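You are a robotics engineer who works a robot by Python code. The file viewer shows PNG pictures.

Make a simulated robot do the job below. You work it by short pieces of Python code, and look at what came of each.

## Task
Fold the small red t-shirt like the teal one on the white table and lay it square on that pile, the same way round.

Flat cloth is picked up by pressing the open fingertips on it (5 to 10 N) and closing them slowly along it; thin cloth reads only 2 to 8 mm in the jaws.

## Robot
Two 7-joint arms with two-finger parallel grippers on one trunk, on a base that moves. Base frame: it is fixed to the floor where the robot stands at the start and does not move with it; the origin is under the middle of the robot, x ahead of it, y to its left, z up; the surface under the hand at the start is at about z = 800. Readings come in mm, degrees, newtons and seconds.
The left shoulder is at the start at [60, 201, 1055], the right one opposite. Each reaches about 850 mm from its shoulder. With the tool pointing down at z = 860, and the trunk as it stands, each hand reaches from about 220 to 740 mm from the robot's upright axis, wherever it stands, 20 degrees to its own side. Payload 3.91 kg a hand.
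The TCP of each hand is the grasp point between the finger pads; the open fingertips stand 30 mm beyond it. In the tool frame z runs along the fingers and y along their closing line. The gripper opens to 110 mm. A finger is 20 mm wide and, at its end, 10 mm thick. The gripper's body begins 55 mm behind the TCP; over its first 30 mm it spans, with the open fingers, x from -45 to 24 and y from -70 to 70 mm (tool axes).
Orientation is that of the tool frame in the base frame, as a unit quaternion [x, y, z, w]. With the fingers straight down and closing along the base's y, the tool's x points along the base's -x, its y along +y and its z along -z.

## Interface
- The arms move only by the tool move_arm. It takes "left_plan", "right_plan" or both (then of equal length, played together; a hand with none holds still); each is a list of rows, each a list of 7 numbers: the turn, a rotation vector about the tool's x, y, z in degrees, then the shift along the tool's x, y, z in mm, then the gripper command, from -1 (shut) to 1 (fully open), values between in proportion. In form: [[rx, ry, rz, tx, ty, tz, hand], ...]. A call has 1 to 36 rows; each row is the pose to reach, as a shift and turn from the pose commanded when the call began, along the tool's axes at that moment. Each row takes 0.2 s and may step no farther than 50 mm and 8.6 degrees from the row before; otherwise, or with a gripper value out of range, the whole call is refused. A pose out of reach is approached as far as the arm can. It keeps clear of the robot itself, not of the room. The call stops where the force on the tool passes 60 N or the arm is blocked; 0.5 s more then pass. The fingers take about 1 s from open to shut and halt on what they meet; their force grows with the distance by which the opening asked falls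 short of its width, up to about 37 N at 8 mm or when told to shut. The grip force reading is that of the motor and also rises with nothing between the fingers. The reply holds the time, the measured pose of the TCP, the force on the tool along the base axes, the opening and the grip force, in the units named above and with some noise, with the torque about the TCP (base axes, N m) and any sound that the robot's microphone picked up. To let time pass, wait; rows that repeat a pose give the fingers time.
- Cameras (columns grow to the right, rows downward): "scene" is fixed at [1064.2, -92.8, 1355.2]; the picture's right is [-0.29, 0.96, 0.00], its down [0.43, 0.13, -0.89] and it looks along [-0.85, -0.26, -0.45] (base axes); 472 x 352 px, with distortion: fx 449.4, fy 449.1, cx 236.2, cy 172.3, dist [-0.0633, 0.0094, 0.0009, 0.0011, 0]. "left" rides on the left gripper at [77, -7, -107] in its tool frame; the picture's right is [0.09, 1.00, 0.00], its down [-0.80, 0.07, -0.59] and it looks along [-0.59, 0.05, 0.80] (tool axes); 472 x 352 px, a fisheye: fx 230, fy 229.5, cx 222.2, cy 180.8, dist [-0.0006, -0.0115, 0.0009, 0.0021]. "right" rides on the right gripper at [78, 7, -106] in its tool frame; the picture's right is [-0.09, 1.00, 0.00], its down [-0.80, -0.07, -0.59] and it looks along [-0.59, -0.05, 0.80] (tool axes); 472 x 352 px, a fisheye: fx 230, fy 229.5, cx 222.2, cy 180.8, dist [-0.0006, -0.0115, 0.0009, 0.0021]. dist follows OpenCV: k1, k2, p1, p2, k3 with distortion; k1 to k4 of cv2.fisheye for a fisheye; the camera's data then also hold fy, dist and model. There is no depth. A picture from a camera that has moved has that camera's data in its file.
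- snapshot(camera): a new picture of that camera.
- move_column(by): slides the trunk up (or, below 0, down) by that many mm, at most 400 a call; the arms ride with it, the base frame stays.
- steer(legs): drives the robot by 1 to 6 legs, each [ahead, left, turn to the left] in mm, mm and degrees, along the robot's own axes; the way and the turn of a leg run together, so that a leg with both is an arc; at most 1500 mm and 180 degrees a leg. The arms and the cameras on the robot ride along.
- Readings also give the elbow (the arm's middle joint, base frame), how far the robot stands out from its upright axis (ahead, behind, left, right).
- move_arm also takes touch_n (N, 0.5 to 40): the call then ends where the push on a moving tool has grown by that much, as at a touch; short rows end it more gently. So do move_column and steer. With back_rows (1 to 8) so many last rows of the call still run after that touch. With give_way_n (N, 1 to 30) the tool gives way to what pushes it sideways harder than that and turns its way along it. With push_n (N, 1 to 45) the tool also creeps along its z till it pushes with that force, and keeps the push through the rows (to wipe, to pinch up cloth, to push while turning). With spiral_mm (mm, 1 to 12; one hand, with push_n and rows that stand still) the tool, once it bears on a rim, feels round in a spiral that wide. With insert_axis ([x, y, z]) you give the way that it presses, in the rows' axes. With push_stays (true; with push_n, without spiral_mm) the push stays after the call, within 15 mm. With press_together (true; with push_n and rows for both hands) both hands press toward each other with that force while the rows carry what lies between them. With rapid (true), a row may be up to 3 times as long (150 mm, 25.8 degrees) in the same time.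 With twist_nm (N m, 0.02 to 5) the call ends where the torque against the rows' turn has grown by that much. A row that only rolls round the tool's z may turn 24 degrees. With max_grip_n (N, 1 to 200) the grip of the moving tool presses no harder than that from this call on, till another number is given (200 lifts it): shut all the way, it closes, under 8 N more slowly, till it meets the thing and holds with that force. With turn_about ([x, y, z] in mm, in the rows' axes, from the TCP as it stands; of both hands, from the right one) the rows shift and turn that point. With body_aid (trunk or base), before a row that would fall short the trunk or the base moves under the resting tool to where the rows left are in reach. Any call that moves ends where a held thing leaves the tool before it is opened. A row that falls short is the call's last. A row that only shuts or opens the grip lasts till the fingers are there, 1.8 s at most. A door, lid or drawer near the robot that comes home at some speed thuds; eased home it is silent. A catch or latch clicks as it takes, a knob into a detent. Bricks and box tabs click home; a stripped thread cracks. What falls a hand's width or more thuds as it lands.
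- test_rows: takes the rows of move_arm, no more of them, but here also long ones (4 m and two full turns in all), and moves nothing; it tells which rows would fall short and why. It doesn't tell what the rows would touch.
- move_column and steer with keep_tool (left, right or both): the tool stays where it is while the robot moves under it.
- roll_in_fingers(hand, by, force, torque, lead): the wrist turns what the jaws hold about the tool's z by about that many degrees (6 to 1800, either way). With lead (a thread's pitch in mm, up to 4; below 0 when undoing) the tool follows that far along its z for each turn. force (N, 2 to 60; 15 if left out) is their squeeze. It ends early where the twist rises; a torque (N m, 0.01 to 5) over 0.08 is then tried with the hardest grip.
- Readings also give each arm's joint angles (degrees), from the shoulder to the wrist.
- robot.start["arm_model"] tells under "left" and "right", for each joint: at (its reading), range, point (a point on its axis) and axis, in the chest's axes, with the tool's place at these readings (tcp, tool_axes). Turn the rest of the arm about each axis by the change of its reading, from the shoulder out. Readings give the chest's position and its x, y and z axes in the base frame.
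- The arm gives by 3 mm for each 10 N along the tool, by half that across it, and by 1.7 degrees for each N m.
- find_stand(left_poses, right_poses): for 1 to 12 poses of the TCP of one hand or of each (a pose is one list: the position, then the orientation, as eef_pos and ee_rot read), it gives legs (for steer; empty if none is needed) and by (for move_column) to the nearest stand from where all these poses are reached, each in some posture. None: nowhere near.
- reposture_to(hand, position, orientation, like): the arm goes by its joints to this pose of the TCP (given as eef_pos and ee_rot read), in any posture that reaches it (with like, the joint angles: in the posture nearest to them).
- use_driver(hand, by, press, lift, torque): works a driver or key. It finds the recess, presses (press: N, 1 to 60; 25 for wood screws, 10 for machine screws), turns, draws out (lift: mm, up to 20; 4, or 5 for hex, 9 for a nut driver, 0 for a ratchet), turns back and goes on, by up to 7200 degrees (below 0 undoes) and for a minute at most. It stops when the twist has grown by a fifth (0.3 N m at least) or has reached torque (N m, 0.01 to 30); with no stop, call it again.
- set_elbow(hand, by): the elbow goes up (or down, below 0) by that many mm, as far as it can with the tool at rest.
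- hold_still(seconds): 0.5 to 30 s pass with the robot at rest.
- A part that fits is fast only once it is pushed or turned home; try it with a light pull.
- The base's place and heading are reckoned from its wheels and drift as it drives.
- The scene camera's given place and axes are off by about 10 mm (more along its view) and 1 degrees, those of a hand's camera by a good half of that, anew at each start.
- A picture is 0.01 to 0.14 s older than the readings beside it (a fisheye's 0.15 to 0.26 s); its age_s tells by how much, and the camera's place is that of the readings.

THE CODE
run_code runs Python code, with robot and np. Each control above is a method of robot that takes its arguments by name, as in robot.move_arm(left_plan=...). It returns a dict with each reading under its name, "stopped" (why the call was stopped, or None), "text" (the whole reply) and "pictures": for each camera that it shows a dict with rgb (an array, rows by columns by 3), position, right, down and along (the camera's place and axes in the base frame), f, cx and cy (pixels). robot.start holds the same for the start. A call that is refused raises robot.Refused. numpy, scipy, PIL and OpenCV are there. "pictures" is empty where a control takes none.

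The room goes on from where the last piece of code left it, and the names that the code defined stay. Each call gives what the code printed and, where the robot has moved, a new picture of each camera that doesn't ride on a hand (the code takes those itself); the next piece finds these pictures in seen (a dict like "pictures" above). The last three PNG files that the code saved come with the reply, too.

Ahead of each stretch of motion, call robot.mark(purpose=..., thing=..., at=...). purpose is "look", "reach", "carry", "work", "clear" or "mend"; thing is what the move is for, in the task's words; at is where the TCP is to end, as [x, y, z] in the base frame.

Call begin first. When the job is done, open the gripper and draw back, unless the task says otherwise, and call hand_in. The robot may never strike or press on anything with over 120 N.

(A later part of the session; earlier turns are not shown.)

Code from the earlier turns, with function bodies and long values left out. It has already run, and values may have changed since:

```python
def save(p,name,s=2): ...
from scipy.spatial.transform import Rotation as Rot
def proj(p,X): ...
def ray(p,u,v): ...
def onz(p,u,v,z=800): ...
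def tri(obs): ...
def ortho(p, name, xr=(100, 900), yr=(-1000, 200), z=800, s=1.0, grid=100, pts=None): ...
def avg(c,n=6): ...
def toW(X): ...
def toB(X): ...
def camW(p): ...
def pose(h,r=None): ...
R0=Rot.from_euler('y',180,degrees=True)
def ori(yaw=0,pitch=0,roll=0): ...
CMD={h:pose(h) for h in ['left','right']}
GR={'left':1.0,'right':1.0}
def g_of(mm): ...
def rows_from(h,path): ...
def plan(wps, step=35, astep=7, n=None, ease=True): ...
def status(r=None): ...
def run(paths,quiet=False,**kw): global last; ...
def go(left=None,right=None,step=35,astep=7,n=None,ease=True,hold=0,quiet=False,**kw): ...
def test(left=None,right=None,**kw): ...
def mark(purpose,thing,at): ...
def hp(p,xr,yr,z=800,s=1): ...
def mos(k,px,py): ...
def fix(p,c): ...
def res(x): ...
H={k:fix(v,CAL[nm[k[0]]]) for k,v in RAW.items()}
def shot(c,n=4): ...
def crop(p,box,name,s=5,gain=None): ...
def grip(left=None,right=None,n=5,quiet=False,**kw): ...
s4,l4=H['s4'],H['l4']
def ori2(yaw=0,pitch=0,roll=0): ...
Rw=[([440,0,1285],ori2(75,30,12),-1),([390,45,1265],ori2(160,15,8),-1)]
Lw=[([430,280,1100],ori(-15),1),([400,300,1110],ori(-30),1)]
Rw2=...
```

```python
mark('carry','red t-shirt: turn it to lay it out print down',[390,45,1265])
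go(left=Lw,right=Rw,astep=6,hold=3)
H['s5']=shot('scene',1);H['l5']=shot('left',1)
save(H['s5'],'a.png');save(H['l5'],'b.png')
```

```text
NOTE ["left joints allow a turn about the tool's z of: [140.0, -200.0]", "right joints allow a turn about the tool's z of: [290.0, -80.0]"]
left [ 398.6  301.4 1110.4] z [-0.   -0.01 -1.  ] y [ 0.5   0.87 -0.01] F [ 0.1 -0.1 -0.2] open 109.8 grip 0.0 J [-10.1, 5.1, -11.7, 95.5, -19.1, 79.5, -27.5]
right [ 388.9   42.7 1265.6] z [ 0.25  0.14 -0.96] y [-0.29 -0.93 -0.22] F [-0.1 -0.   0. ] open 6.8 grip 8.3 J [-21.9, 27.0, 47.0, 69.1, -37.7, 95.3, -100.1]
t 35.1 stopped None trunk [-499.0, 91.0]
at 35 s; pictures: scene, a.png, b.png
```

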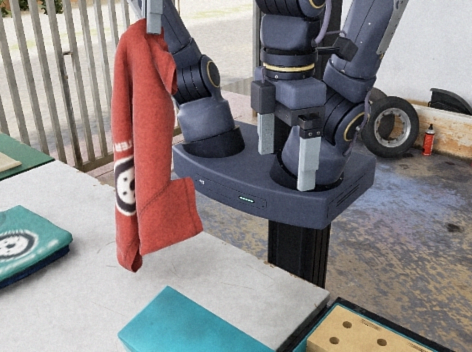

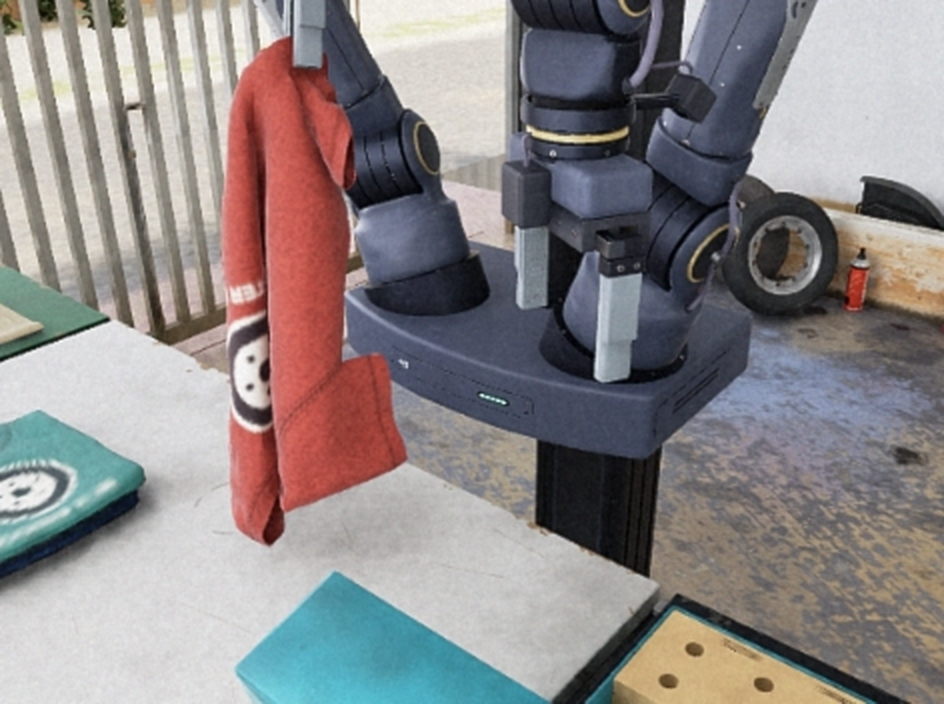

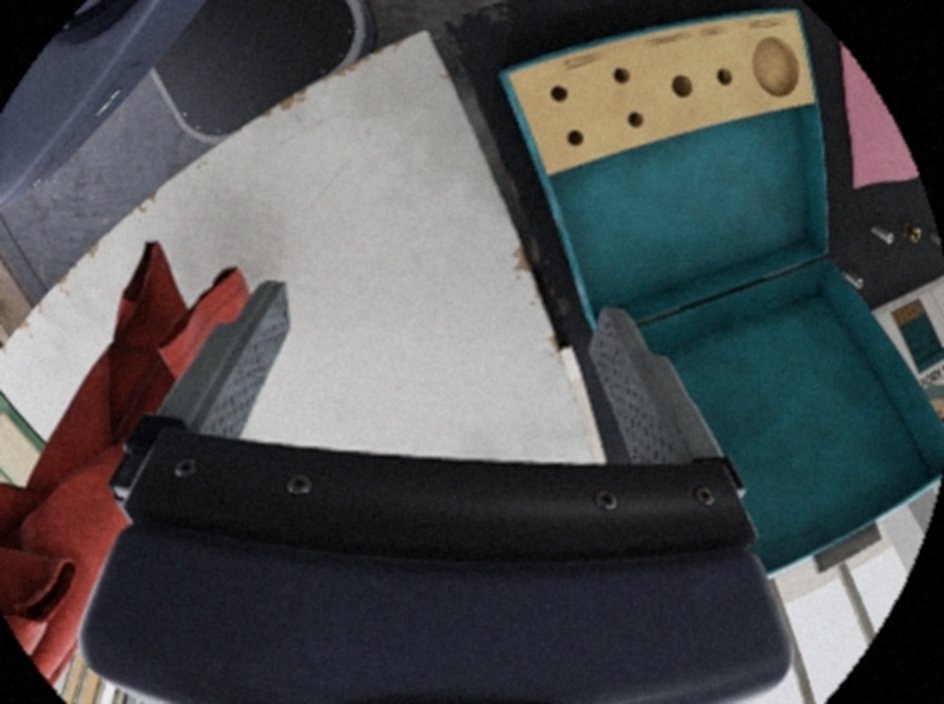

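```python
status()
H['s5']=shot('scene',2);H['l5']=shot('left',2);H['r5']=shot('right',2)
crop(H['s5'],(90,0,220,290),'a.png',4,1.5);crop(H['l5'],(0,100,160,350),'b.png',4,1.5);save(H['r5'],'c.png')
for uv in [(134,271),(202,229),(192,178)]:
    d=ray(H['s5'],*uv); print(uv,[(H['s5']['position']+d*t).round() for t in (800,850,900)])
```

```text
left [ 398.6  301.4 1110.4] z [-0.   -0.01 -1.  ] y [ 0.5   0.87 -0.01] F [ 0.1 -0.1 -0.2] open 109.8 grip 0.0 J [-10.1, 5.1, -11.7, 95.5, -19.1, 79.5, -27.5]
right [ 388.9   42.7 1265.6] z [ 0.25  0.14 -0.96] y [-0.29 -0.93 -0.22] F [-0.1 -0.   0. ] open 6.8 grip 8.3 J [-21.9, 27.0, 47.0, 69.1, -37.7, 95.3, -100.1]
t 35.1 stopped None trunk [-499.0, 91.0]
(134, 271) [array([516.,  84., 864.]), array([494.,  52., 833.]), array([472.,  19., 802.])]
(202, 229) [array([399., 137., 910.]), array([370., 108., 882.]), array([341.,  79., 855.])]
(192, 178) [array([375.,  96., 989.]), array([344.,  64., 966.]), array([314.,  32., 943.])]
at 36 s; pictures: a.png, b.png, c.png
```

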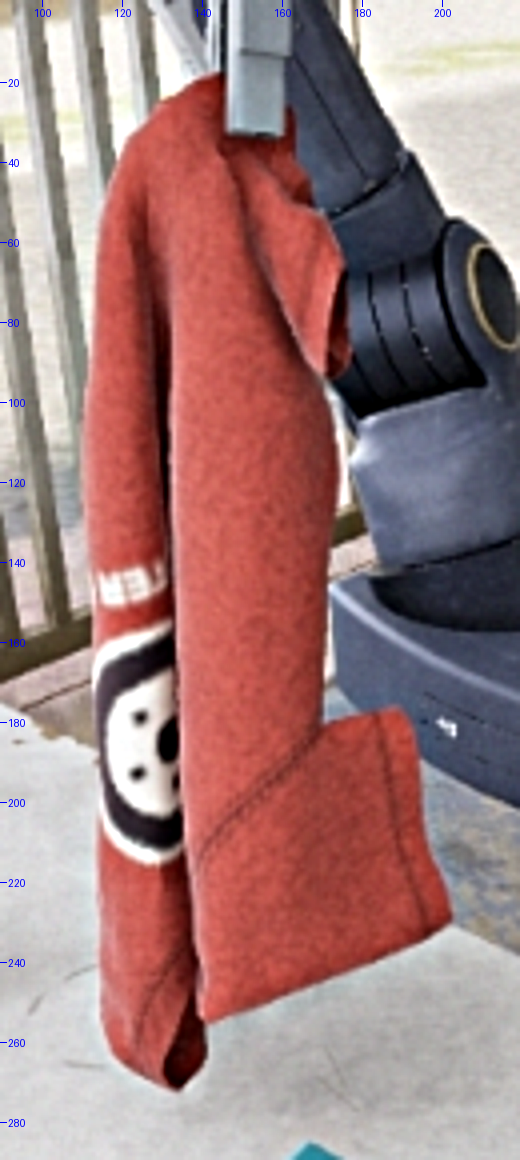

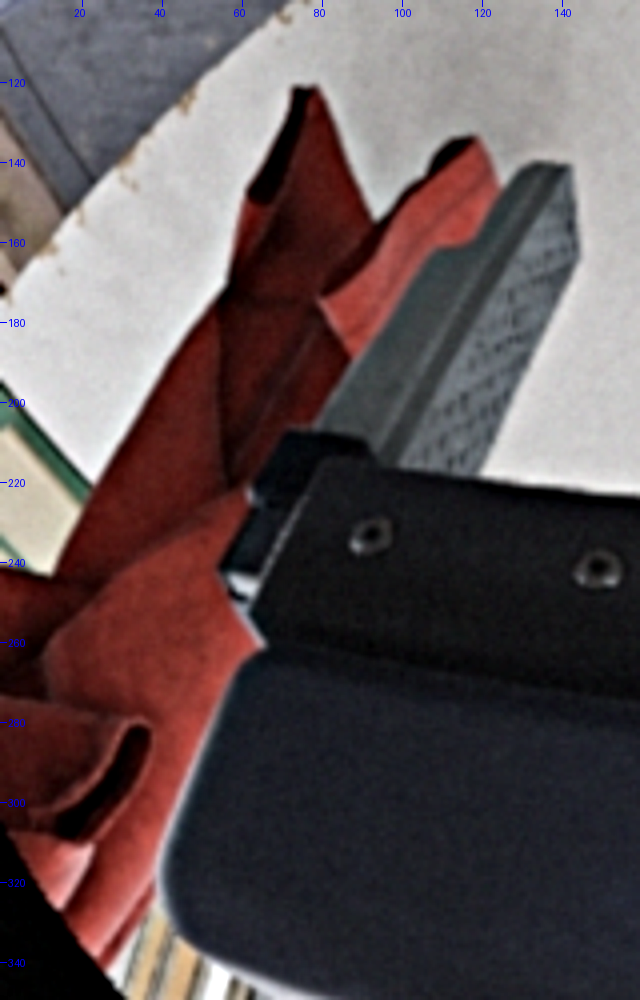

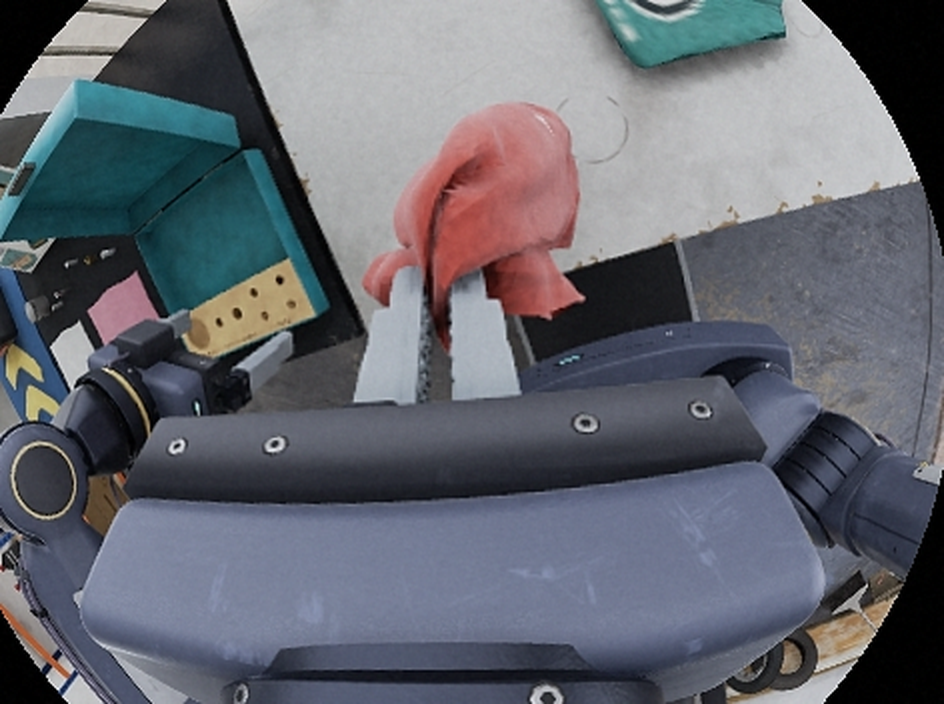

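```python
Rw2=[([305,60,1262],ori2(165,12,6),-1),([310,60,1205],ori2(168,12,6),-1),([440,60,1085],ori2(170,12,6),-1),([600,60,950],ori2(172,15,6),-1),([720,60,865],ori2(172,22,8),-1)]
test(right=Rw2)
mark('carry','red t-shirt: lay it out print down',[720,60,865])
go(right=Rw2,step=30)
H['s6']=shot('scene',2);H['l6']=shot('left',2);H['r6']=shot('right',2)
save(H['s6'],'a.png');save(H['l6'],'b.png');save(H['r6'],'c.png')
```

```text
21 rows; every row is in reach
NOTE ["right joints allow a turn about the tool's z of: [320.0, -30.0]"]
left [ 398.7  301.7 1110.3] z [-0.   -0.01 -1.  ] y [ 0.5   0.87 -0.01] F [ 0.1  0.  -0.3] open 109.8 grip 0.0 J [-10.1, 4.9, -11.6, 95.6, -19.1, 79.6, -27.5]
right [718.8  59.7 864.8] z [ 0.37  0.14 -0.92] y [-0.08 -0.98 -0.18] F [-0.8 -0.1  1.3] open 6.8 grip 9.0 J [-12.3, 84.4, 32.8, 31.7, -59.3, 57.3, -136.3]
t 41.7 stopped None trunk [-499.0, 91.0]
at 42 s; pictures: scene, a.png, b.png, c.png
```

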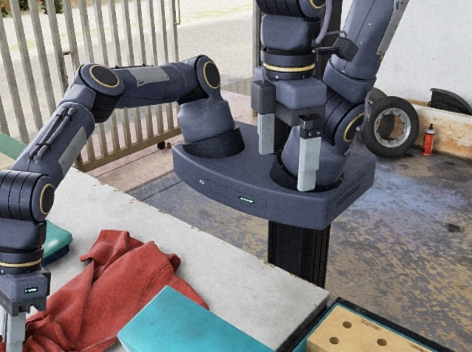

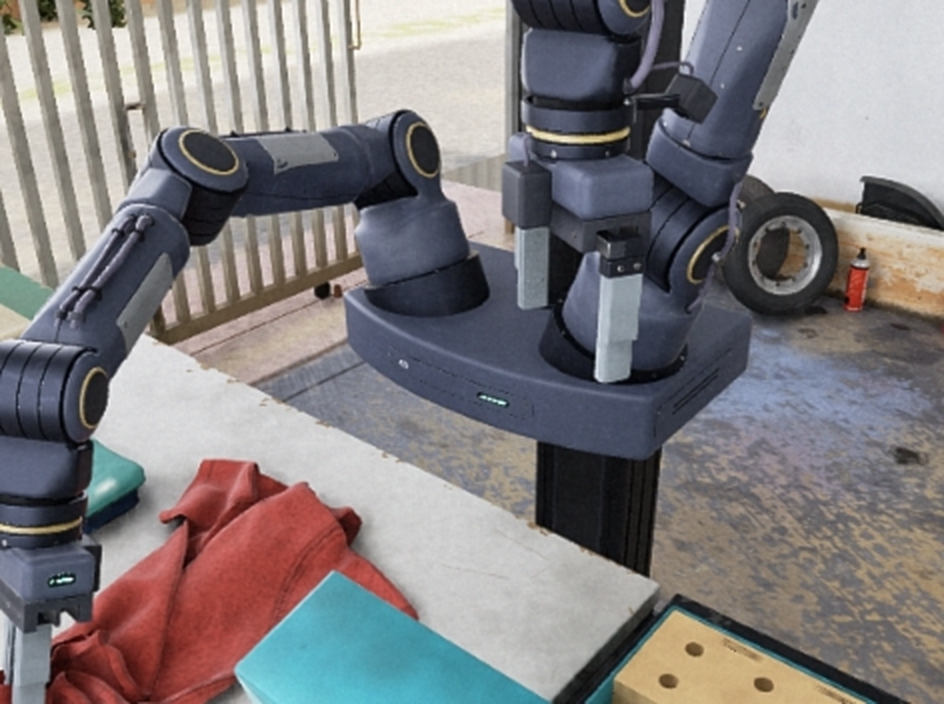

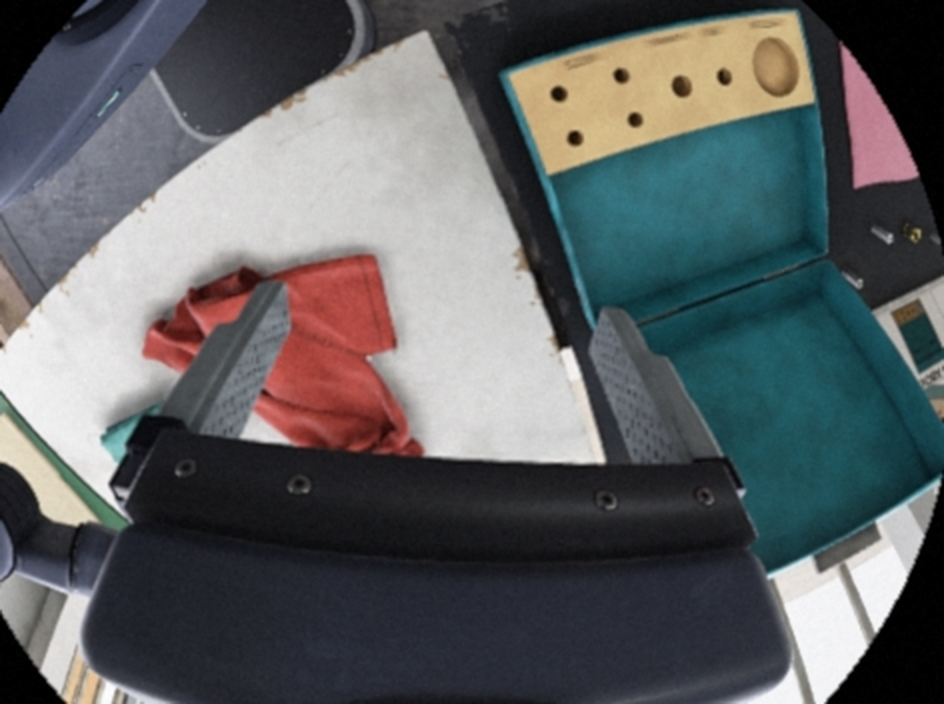

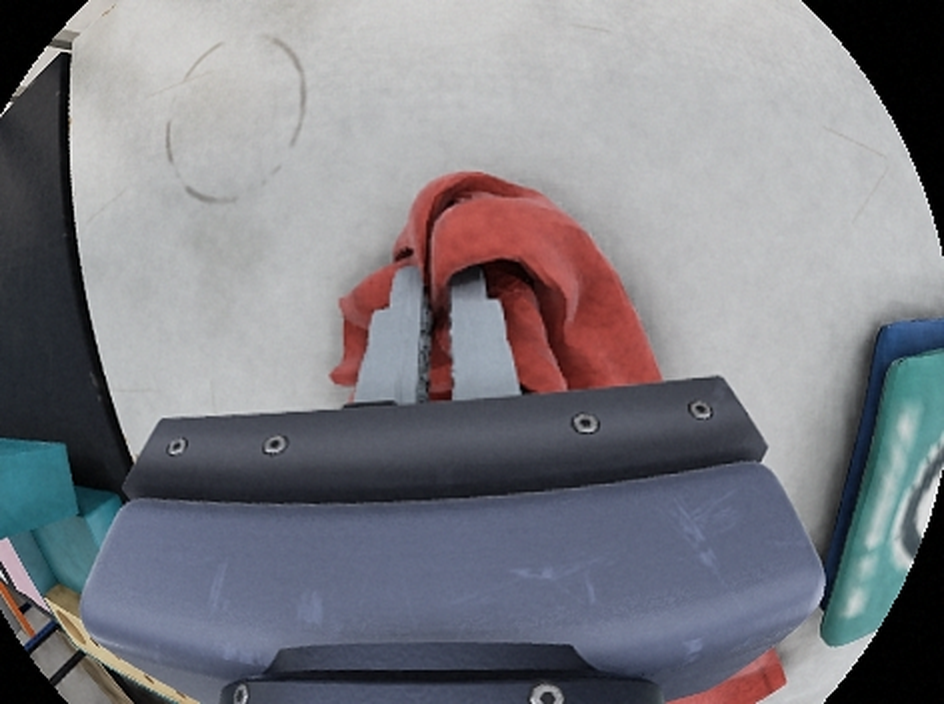

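```python
mark('clear','red t-shirt hem',[715,55,900])
go(right=[([720,60,866],None,g_of(40))],n=1,quiet=True)
mark('reach','red t-shirt shoulders',[450,-70,1080])
go(right=[([690,45,940],ori2(160,20,8),g_of(60)),([560,-30,1050],ori2(80,8,3),g_of(70)),([450,-70,1080],ori2(0,0,0),g_of(70))],
   left=[([402,295,1110],ori(-28),1),([420,240,1090],ori(-14),g_of(90)),([440,190,1070],ori(0),g_of(70))],astep=7.5)
H['s7']=shot('scene',3);H['l7']=shot('left',4);H['r7']=shot('right',4)
ortho(H['l7'],'a.png',xr=(270,800),yr=(-180,340),z=805,s=1.8,grid=50)
ortho(H['r7'],'b.png',xr=(270,800),yr=(-180,340),z=805,s=1.8,grid=50)
ortho(H['s7'],'c.png',xr=(270,800),yr=(-180,340),z=805,s=1.8,grid=50)
```

```text
NOTE ["right joints allow a turn about the tool's z of: [320.0, -30.0]"]
NOTE ["left joints allow a turn about the tool's z of: [200.0, -220.0]", "right joints allow a turn about the tool's z of: [200.0, -240.0]"]
left [ 438.6  190.9 1070.8] z [ 0.  0. -1.] y [-0.  1.  0.] F [-0.1 -0.1 -0.1] open 69.9 grip 0.0 J [-20.3, 16.9, -8.9, 95.7, -18.1, 72.5, 18.0]
right [ 449.3  -72.1 1079.4] z [-0.    0.01 -1.  ] y [-0.    1.    0.01] F [0.3 0.2 0.3] open 68.4 grip 0.1 J [-18.2, 27.1, 12.5, 87.7, -23.3, 77.2, 37.1]
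t 48.4 stopped None trunk [-499.0, 91.0]
at 48 s; pictures: scene, a.png, b.png, c.png
```

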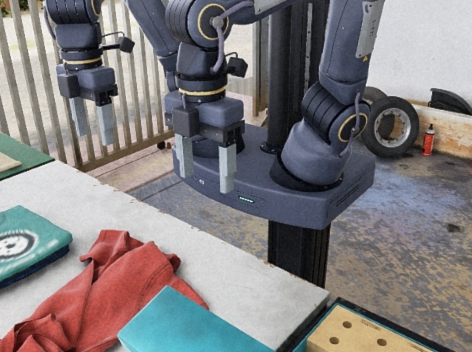

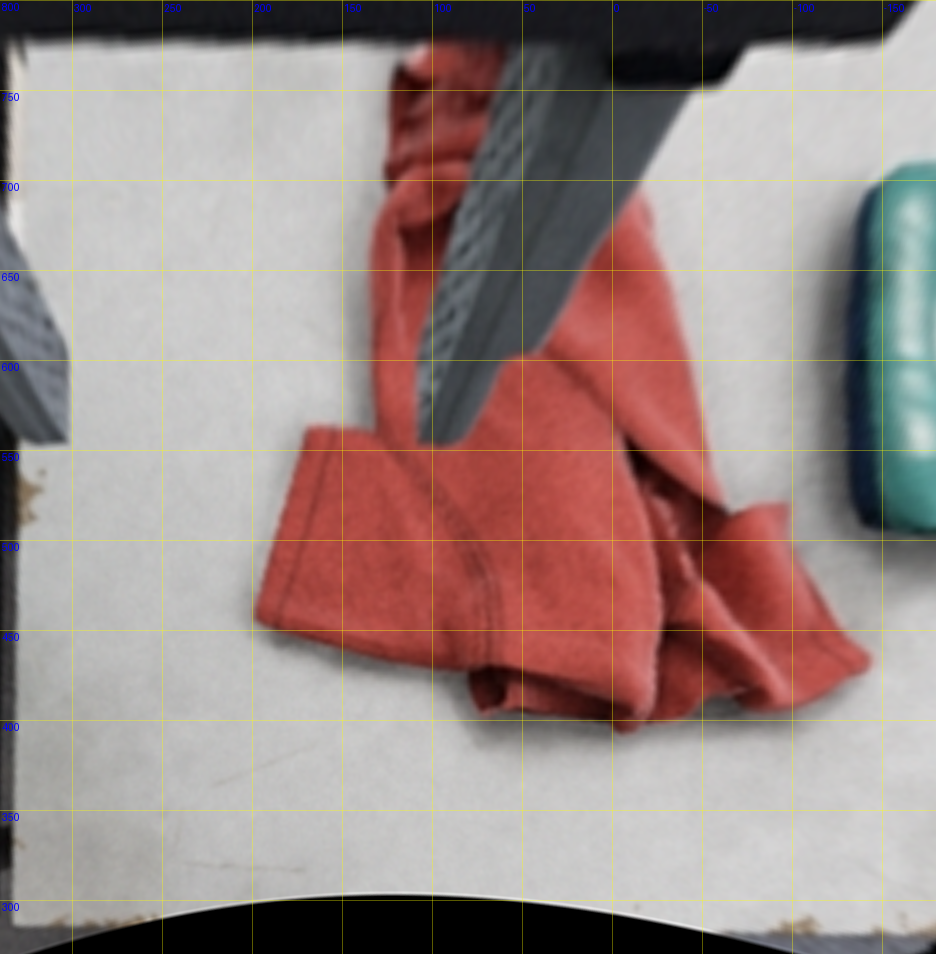

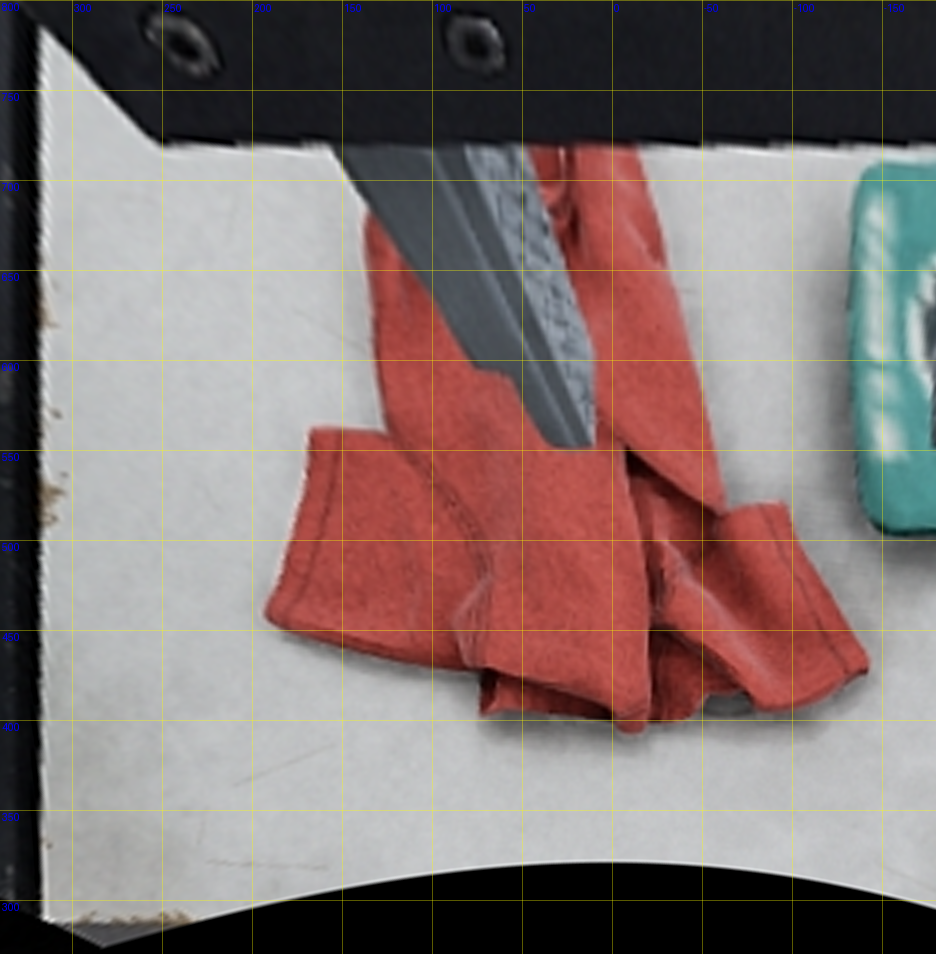

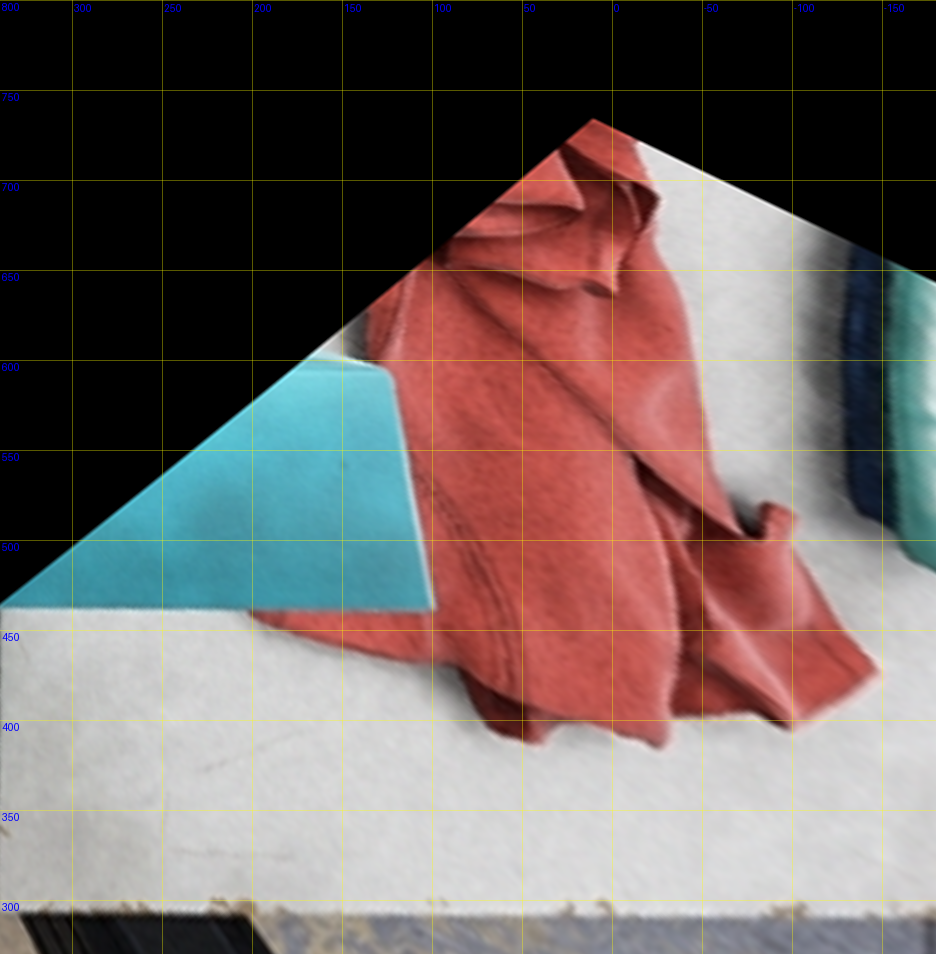

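```python
crop(H['r7'],(170,20,360,130),'a.png',6,1.8)
crop(H['l7'],(60,30,250,160),'b.png',6,1.8)
crop(H['s7'],(70,220,215,310),'c.png',8,1.8)
```

```text
at 48 s; pictures: a.png, b.png, c.png
```

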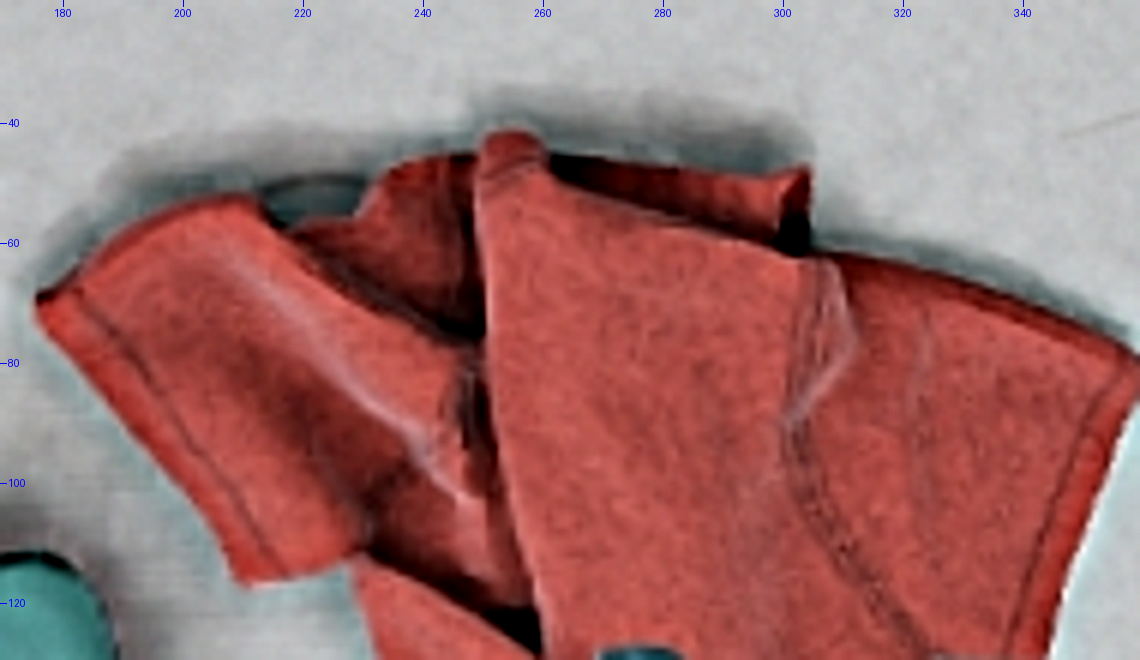

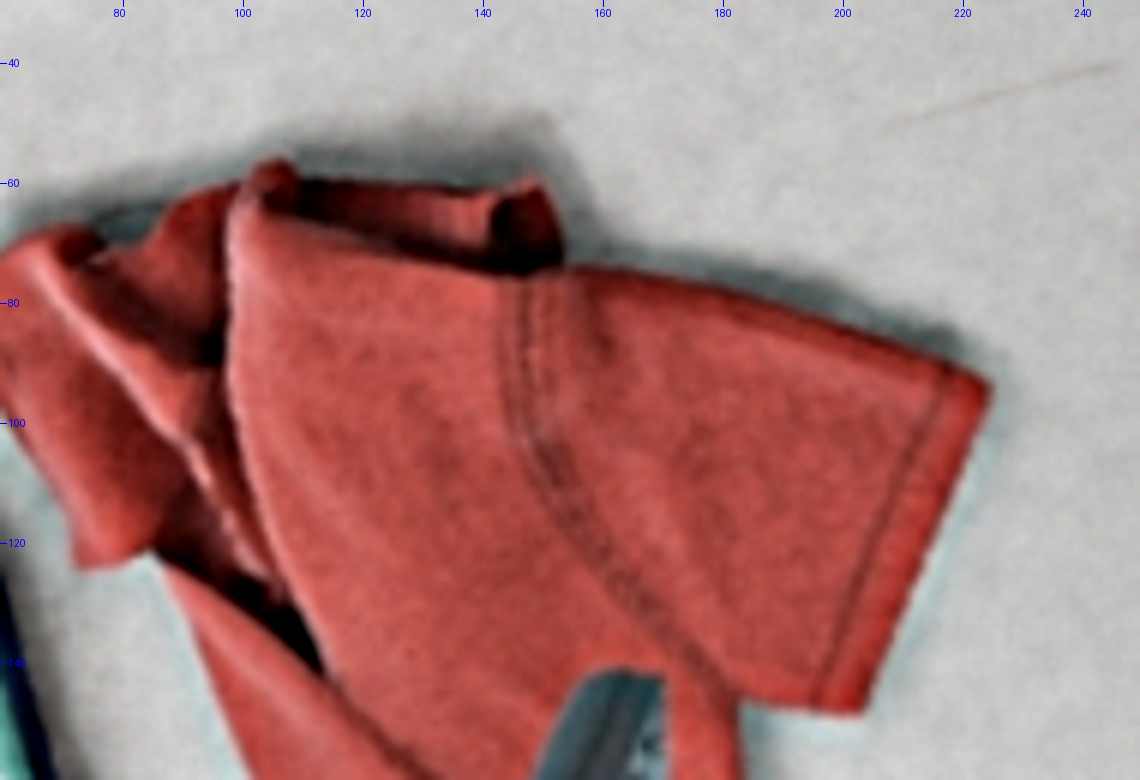

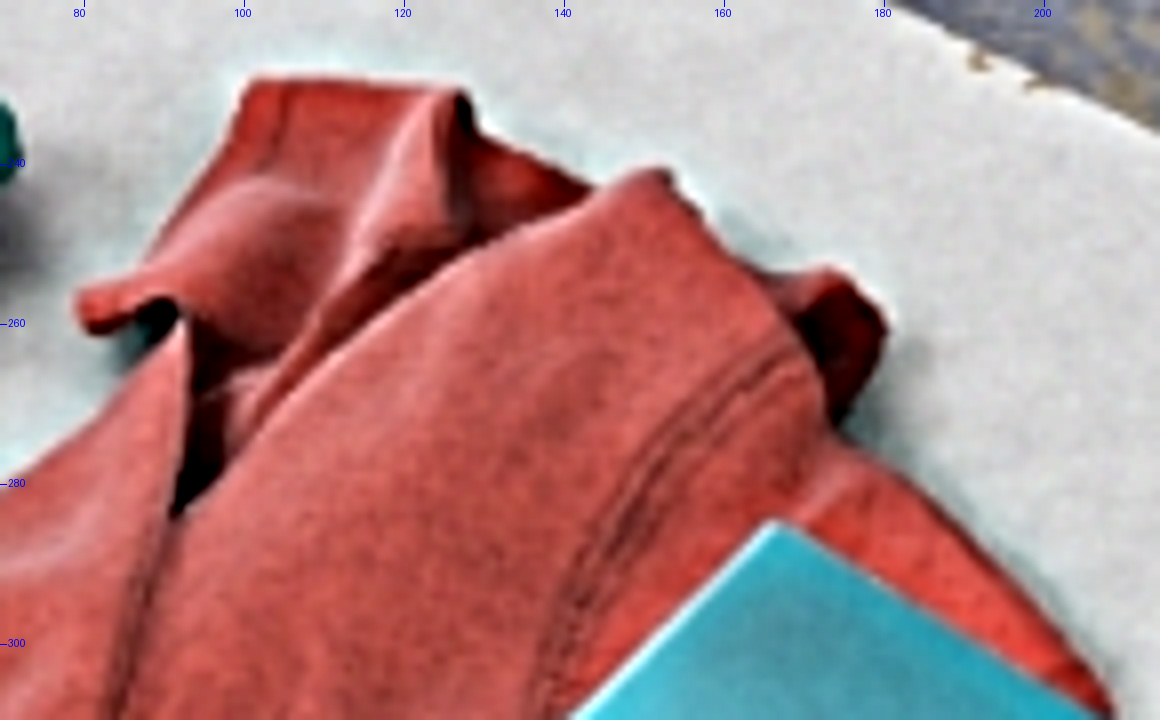

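```python
gL=np.array([448,100,0.]);gR=np.array([424,-84,0.]);Z=lambda z:np.array([0,0,z],float)
Lw=[(gL+Z(930)+[0,15,0],ori2(-102),g_of(50)),(gL+Z(838),ori2(-102),g_of(50))]
Rw=[(gR+Z(930)+[0,-10,0],ori2(110),g_of(50)),(gR+Z(838),ori2(110),g_of(50))]
test(left=Lw,right=Rw)
mark('reach','red t-shirt shoulders',gL+Z(830))
go(left=Lw,right=Rw,step=25,astep=8)
save(shot('left',1),'a.png');save(shot('right',1),'b.png')
```

```text
20 rows; every row is in reach
NOTE ["left joints allow a turn about the tool's z of: [130.0, -310.0]", "right joints allow a turn about the tool's z of: [320.0, -130.0]"]
left [447.1 100.9 838.8] z [ 0.  0. -1.] y [ 0.98 -0.21  0.  ] F [ 0.2 -0.3  0. ] open 50.2 grip 0.1 J [-10.7, 46.9, 3.6, 104.7, -37.0, 39.1, -57.5]
right [423.3 -85.3 837.4] z [-0.    0.01 -1.  ] y [-0.94 -0.35  0.  ] F [0.  0.  0.3] open 50.5 grip 0.1 J [-0.8, 48.3, 19.7, 108.7, -52.8, 44.1, -50.6]
t 53.6 stopped None trunk [-499.0, 91.0]
at 54 s; pictures: scene, a.png, b.png
```

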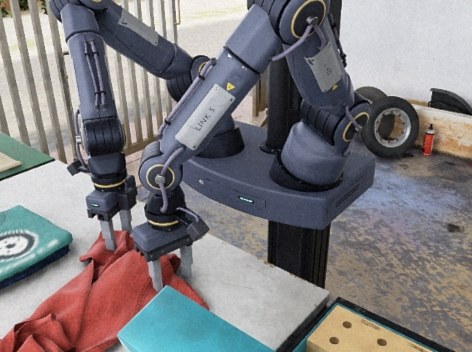

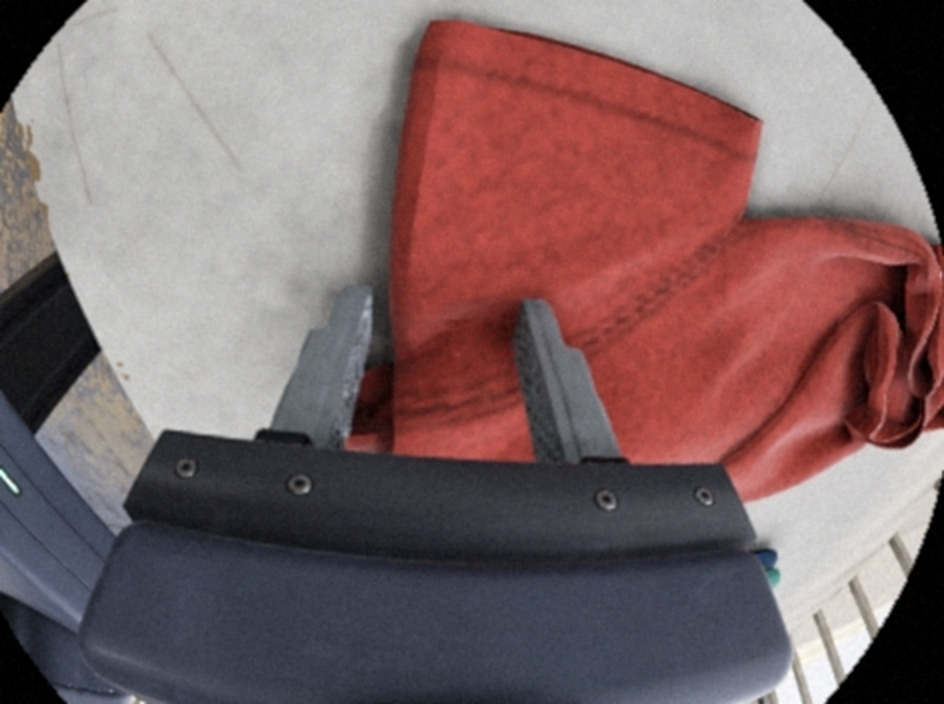

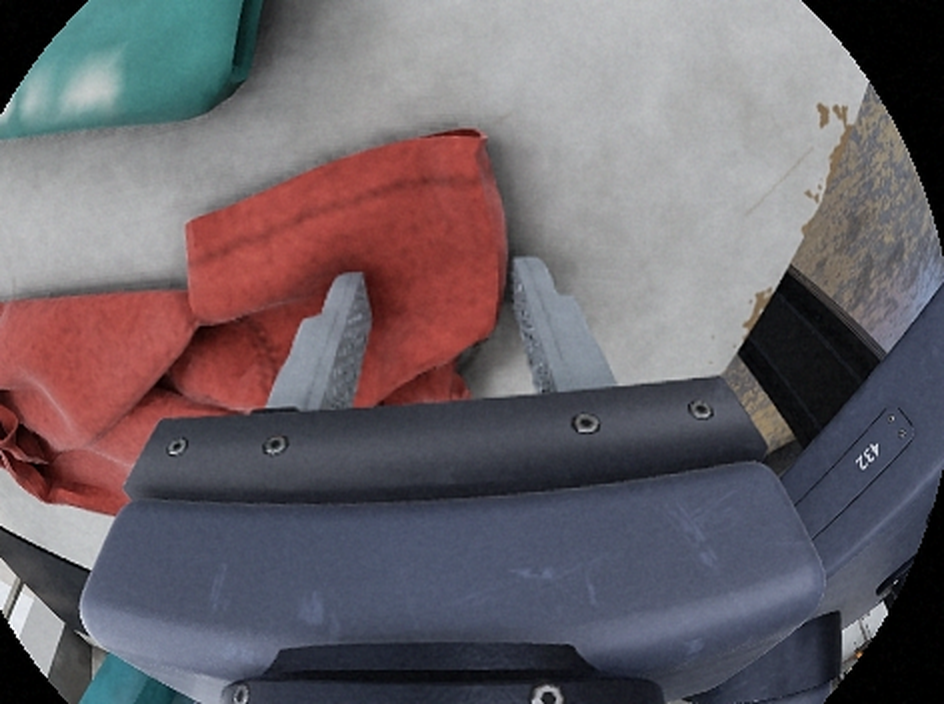

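```python
def pinch(hands,push=7,pre=4,n=6):
    pl={h:[(CMD[h][0],CMD[h][1],GR[h])]*pre+[(CMD[h][0],CMD[h][1],GR[h]+(-1-GR[h])*(i+1)/n) for i in range(n)] for h in hands}
    return run(pl,push_n=push)
pinch(['left','right'])
save(shot('left',1),'a.png');save(shot('right',1),'b.png')
```

```text
NOTE ["left joints allow a turn about the tool's z of: [130.0, -310.0]", "right joints allow a turn about the tool's z of: [320.0, -130.0]"]
left [448.4 100.8 832. ] z [ 0.   -0.01 -1.  ] y [ 0.98 -0.21  0.01] F [ 0.7 -0.7  9.6] open 6.8 grip 5.3 J [-10.1, 47.9, 3.6, 104.5, -37.3, 37.9, -57.7]
right [424.1 -84.7 831.5] z [ 0.  0. -1.] y [-0.94 -0.35 -0.01] F [1.4 0.1 6.4] open 3.8 grip 30.2 J [-1.0, 49.1, 18.9, 108.6, -53.7, 43.1, -49.9]
t 67.0 stopped None trunk [-499.0, 91.0]
at 67 s; pictures: scene, a.png, b.png
```

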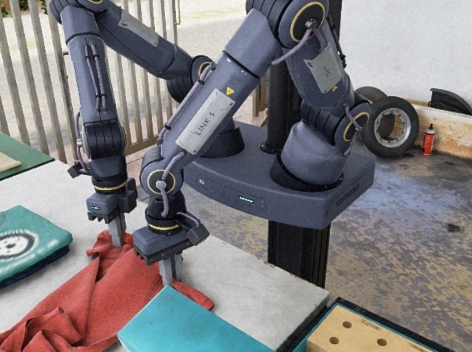

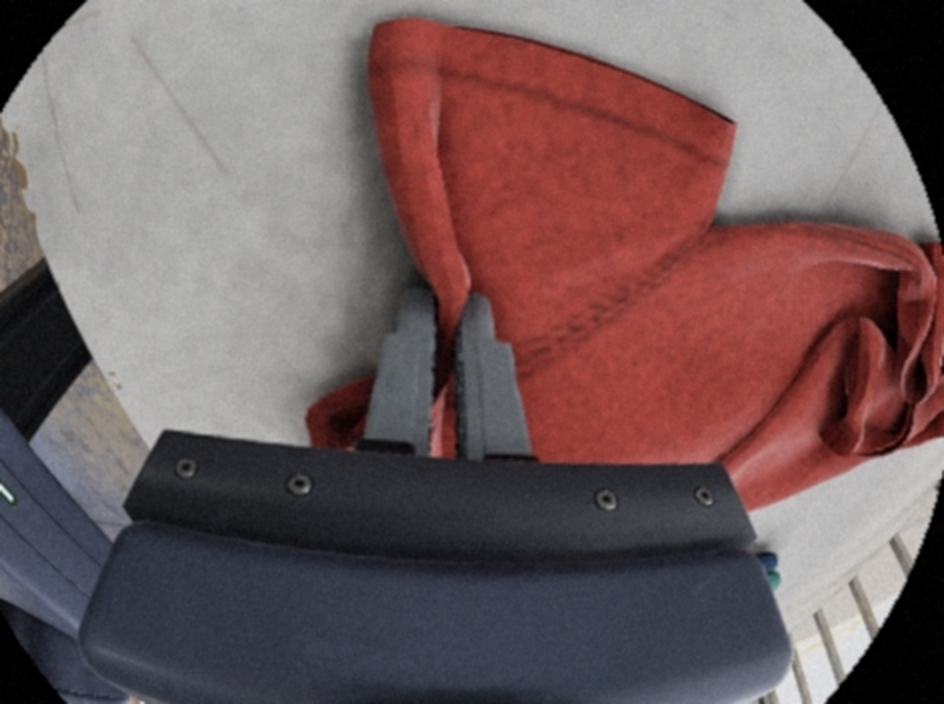

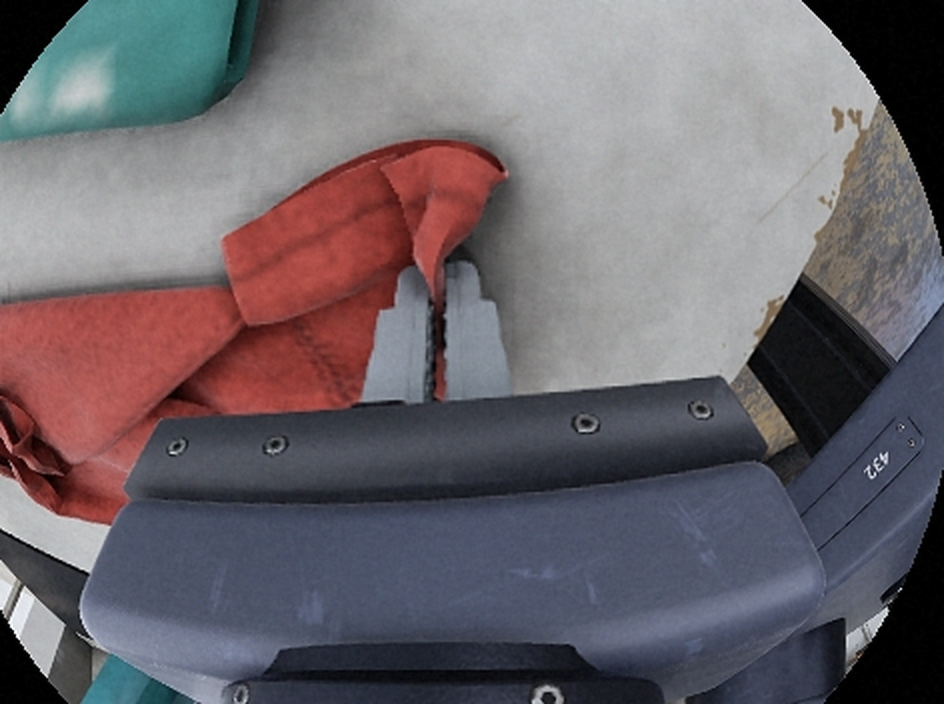

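```python
Lw=[([455,140,930],ori2(-100,5),-1),([500,195,1120],ori2(-95,18),-1),([520,205,1275],ori2(-92,30),-1)]
Rw=[([440,-95,925],ori2(105,5),-1),([500,-105,1110],ori2(96,18),-1),([520,-105,1262],ori2(92,30),-1)]
test(left=Lw,right=Rw)
mark('work','red t-shirt: lift by the shoulders and spread',[520,205,1275])
go(left=Lw,right=Rw,step=28,hold=3)
H['s8']=shot('scene',1);H['l8']=shot('left',1);H['r8']=shot('right',1)
save(H['s8'],'a.png');save(H['l8'],'b.png');save(H['r8'],'c.png')
```

```text
15 rows; every row is in reach
NOTE ["left joints allow a turn about the tool's z of: [100.0, -250.0]", "right joints allow a turn about the tool's z of: [230.0, -120.0]"]
left [ 519.3  203.  1271.7] z [ 0.5   0.01 -0.87] y [ 0.87 -0.04  0.5 ] F [ 0.2 -0.2 -0.8] open 3.0 grip 37.1 J [-12.6, 12.2, 11.1, 70.5, -31.9, 76.8, -72.6]
right [ 521.6 -104.8 1258.7] z [ 0.5  -0.   -0.87] y [-0.87 -0.04 -0.5 ] F [-0.3 -0.   0.9] open 3.8 grip 30.5 J [-12.9, 20.4, 27.7, 69.9, -42.9, 79.9, -56.3]
t 71.3 stopped None trunk [-499.0, 91.0]
at 72 s; pictures: scene, a.png, b.png, c.png
```

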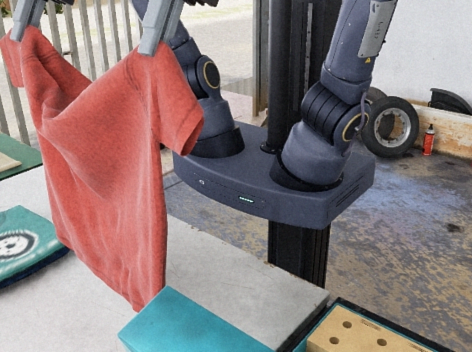

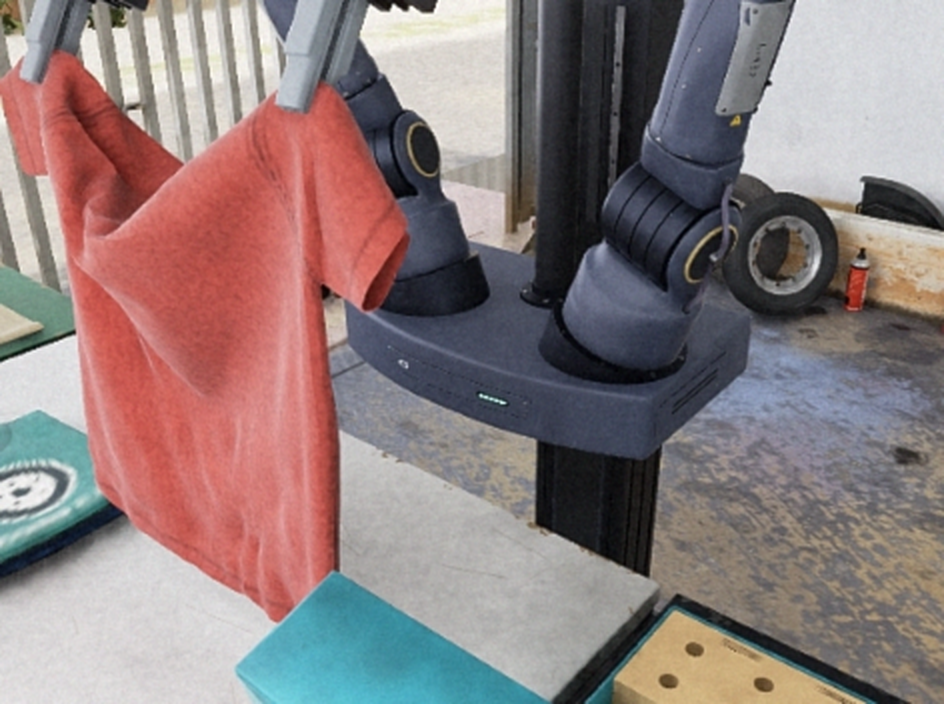

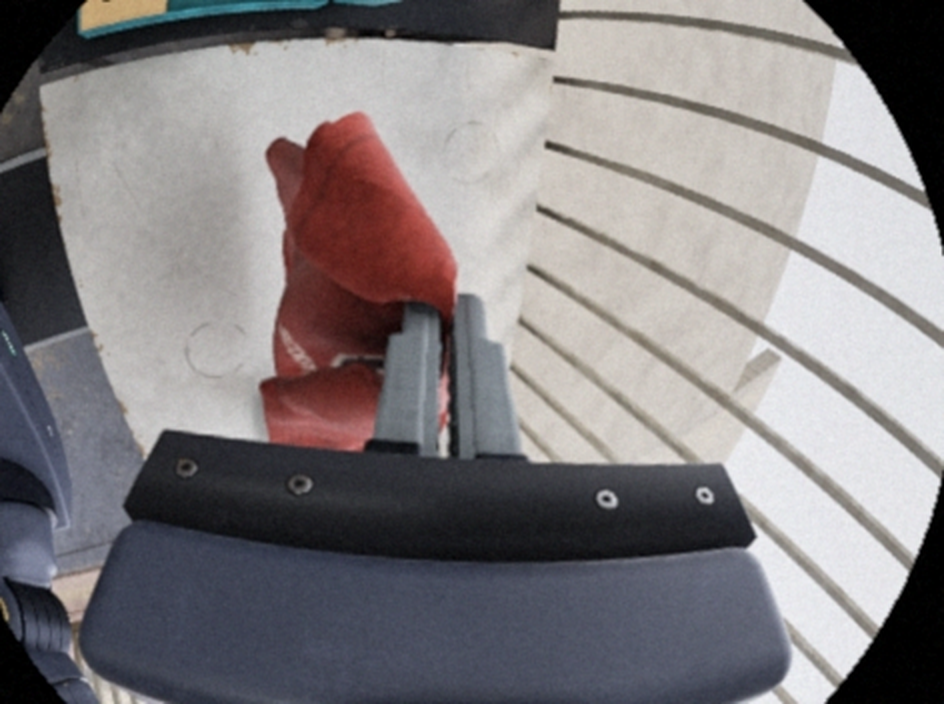

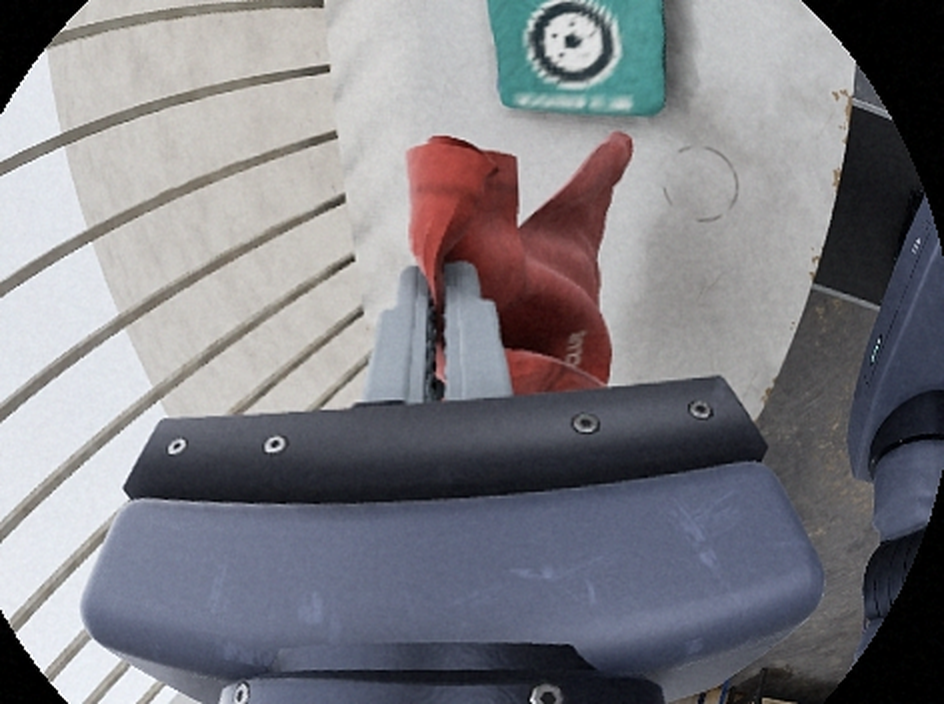

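```python
mark('work','red t-shirt: draw the shoulders straight',[525,222,1275])
go(left=[([525,222,1275],ori2(-90,22),-1)],right=[([525,-125,1260],ori2(90,22),-1)],n=4,hold=3)
H['s8']=shot('scene',1);H['l8']=shot('left',1);H['r8']=shot('right',1)
crop(H['s8'],(0,0,240,330),'a.png',4,1.5);save(H['l8'],'b.png');save(H['r8'],'c.png')
```

```text
NOTE ["left joints allow a turn about the tool's z of: [100.0, -250.0]", "right joints allow a turn about the tool's z of: [240.0, -120.0]"]
left [ 524.5  220.3 1272.6] z [ 0.37  0.   -0.93] y [0.93 0.   0.37] F [-0.  -0.2 -0.4] open 3.0 grip 36.8 J [-11.1, 17.5, 10.3, 60.1, -28.9, 87.6, -75.9]
right [ 526.4 -124.7 1256.1] z [ 0.37  0.   -0.93] y [-0.93 -0.   -0.37] F [-0.2  0.5  0.5] open 3.8 grip 29.9 J [-11.4, 24.0, 27.0, 61.9, -38.9, 88.6, -60.3]
t 73.4 stopped None trunk [-499.0, 91.0]
at 74 s; pictures: scene, a.png, b.png, c.png
```

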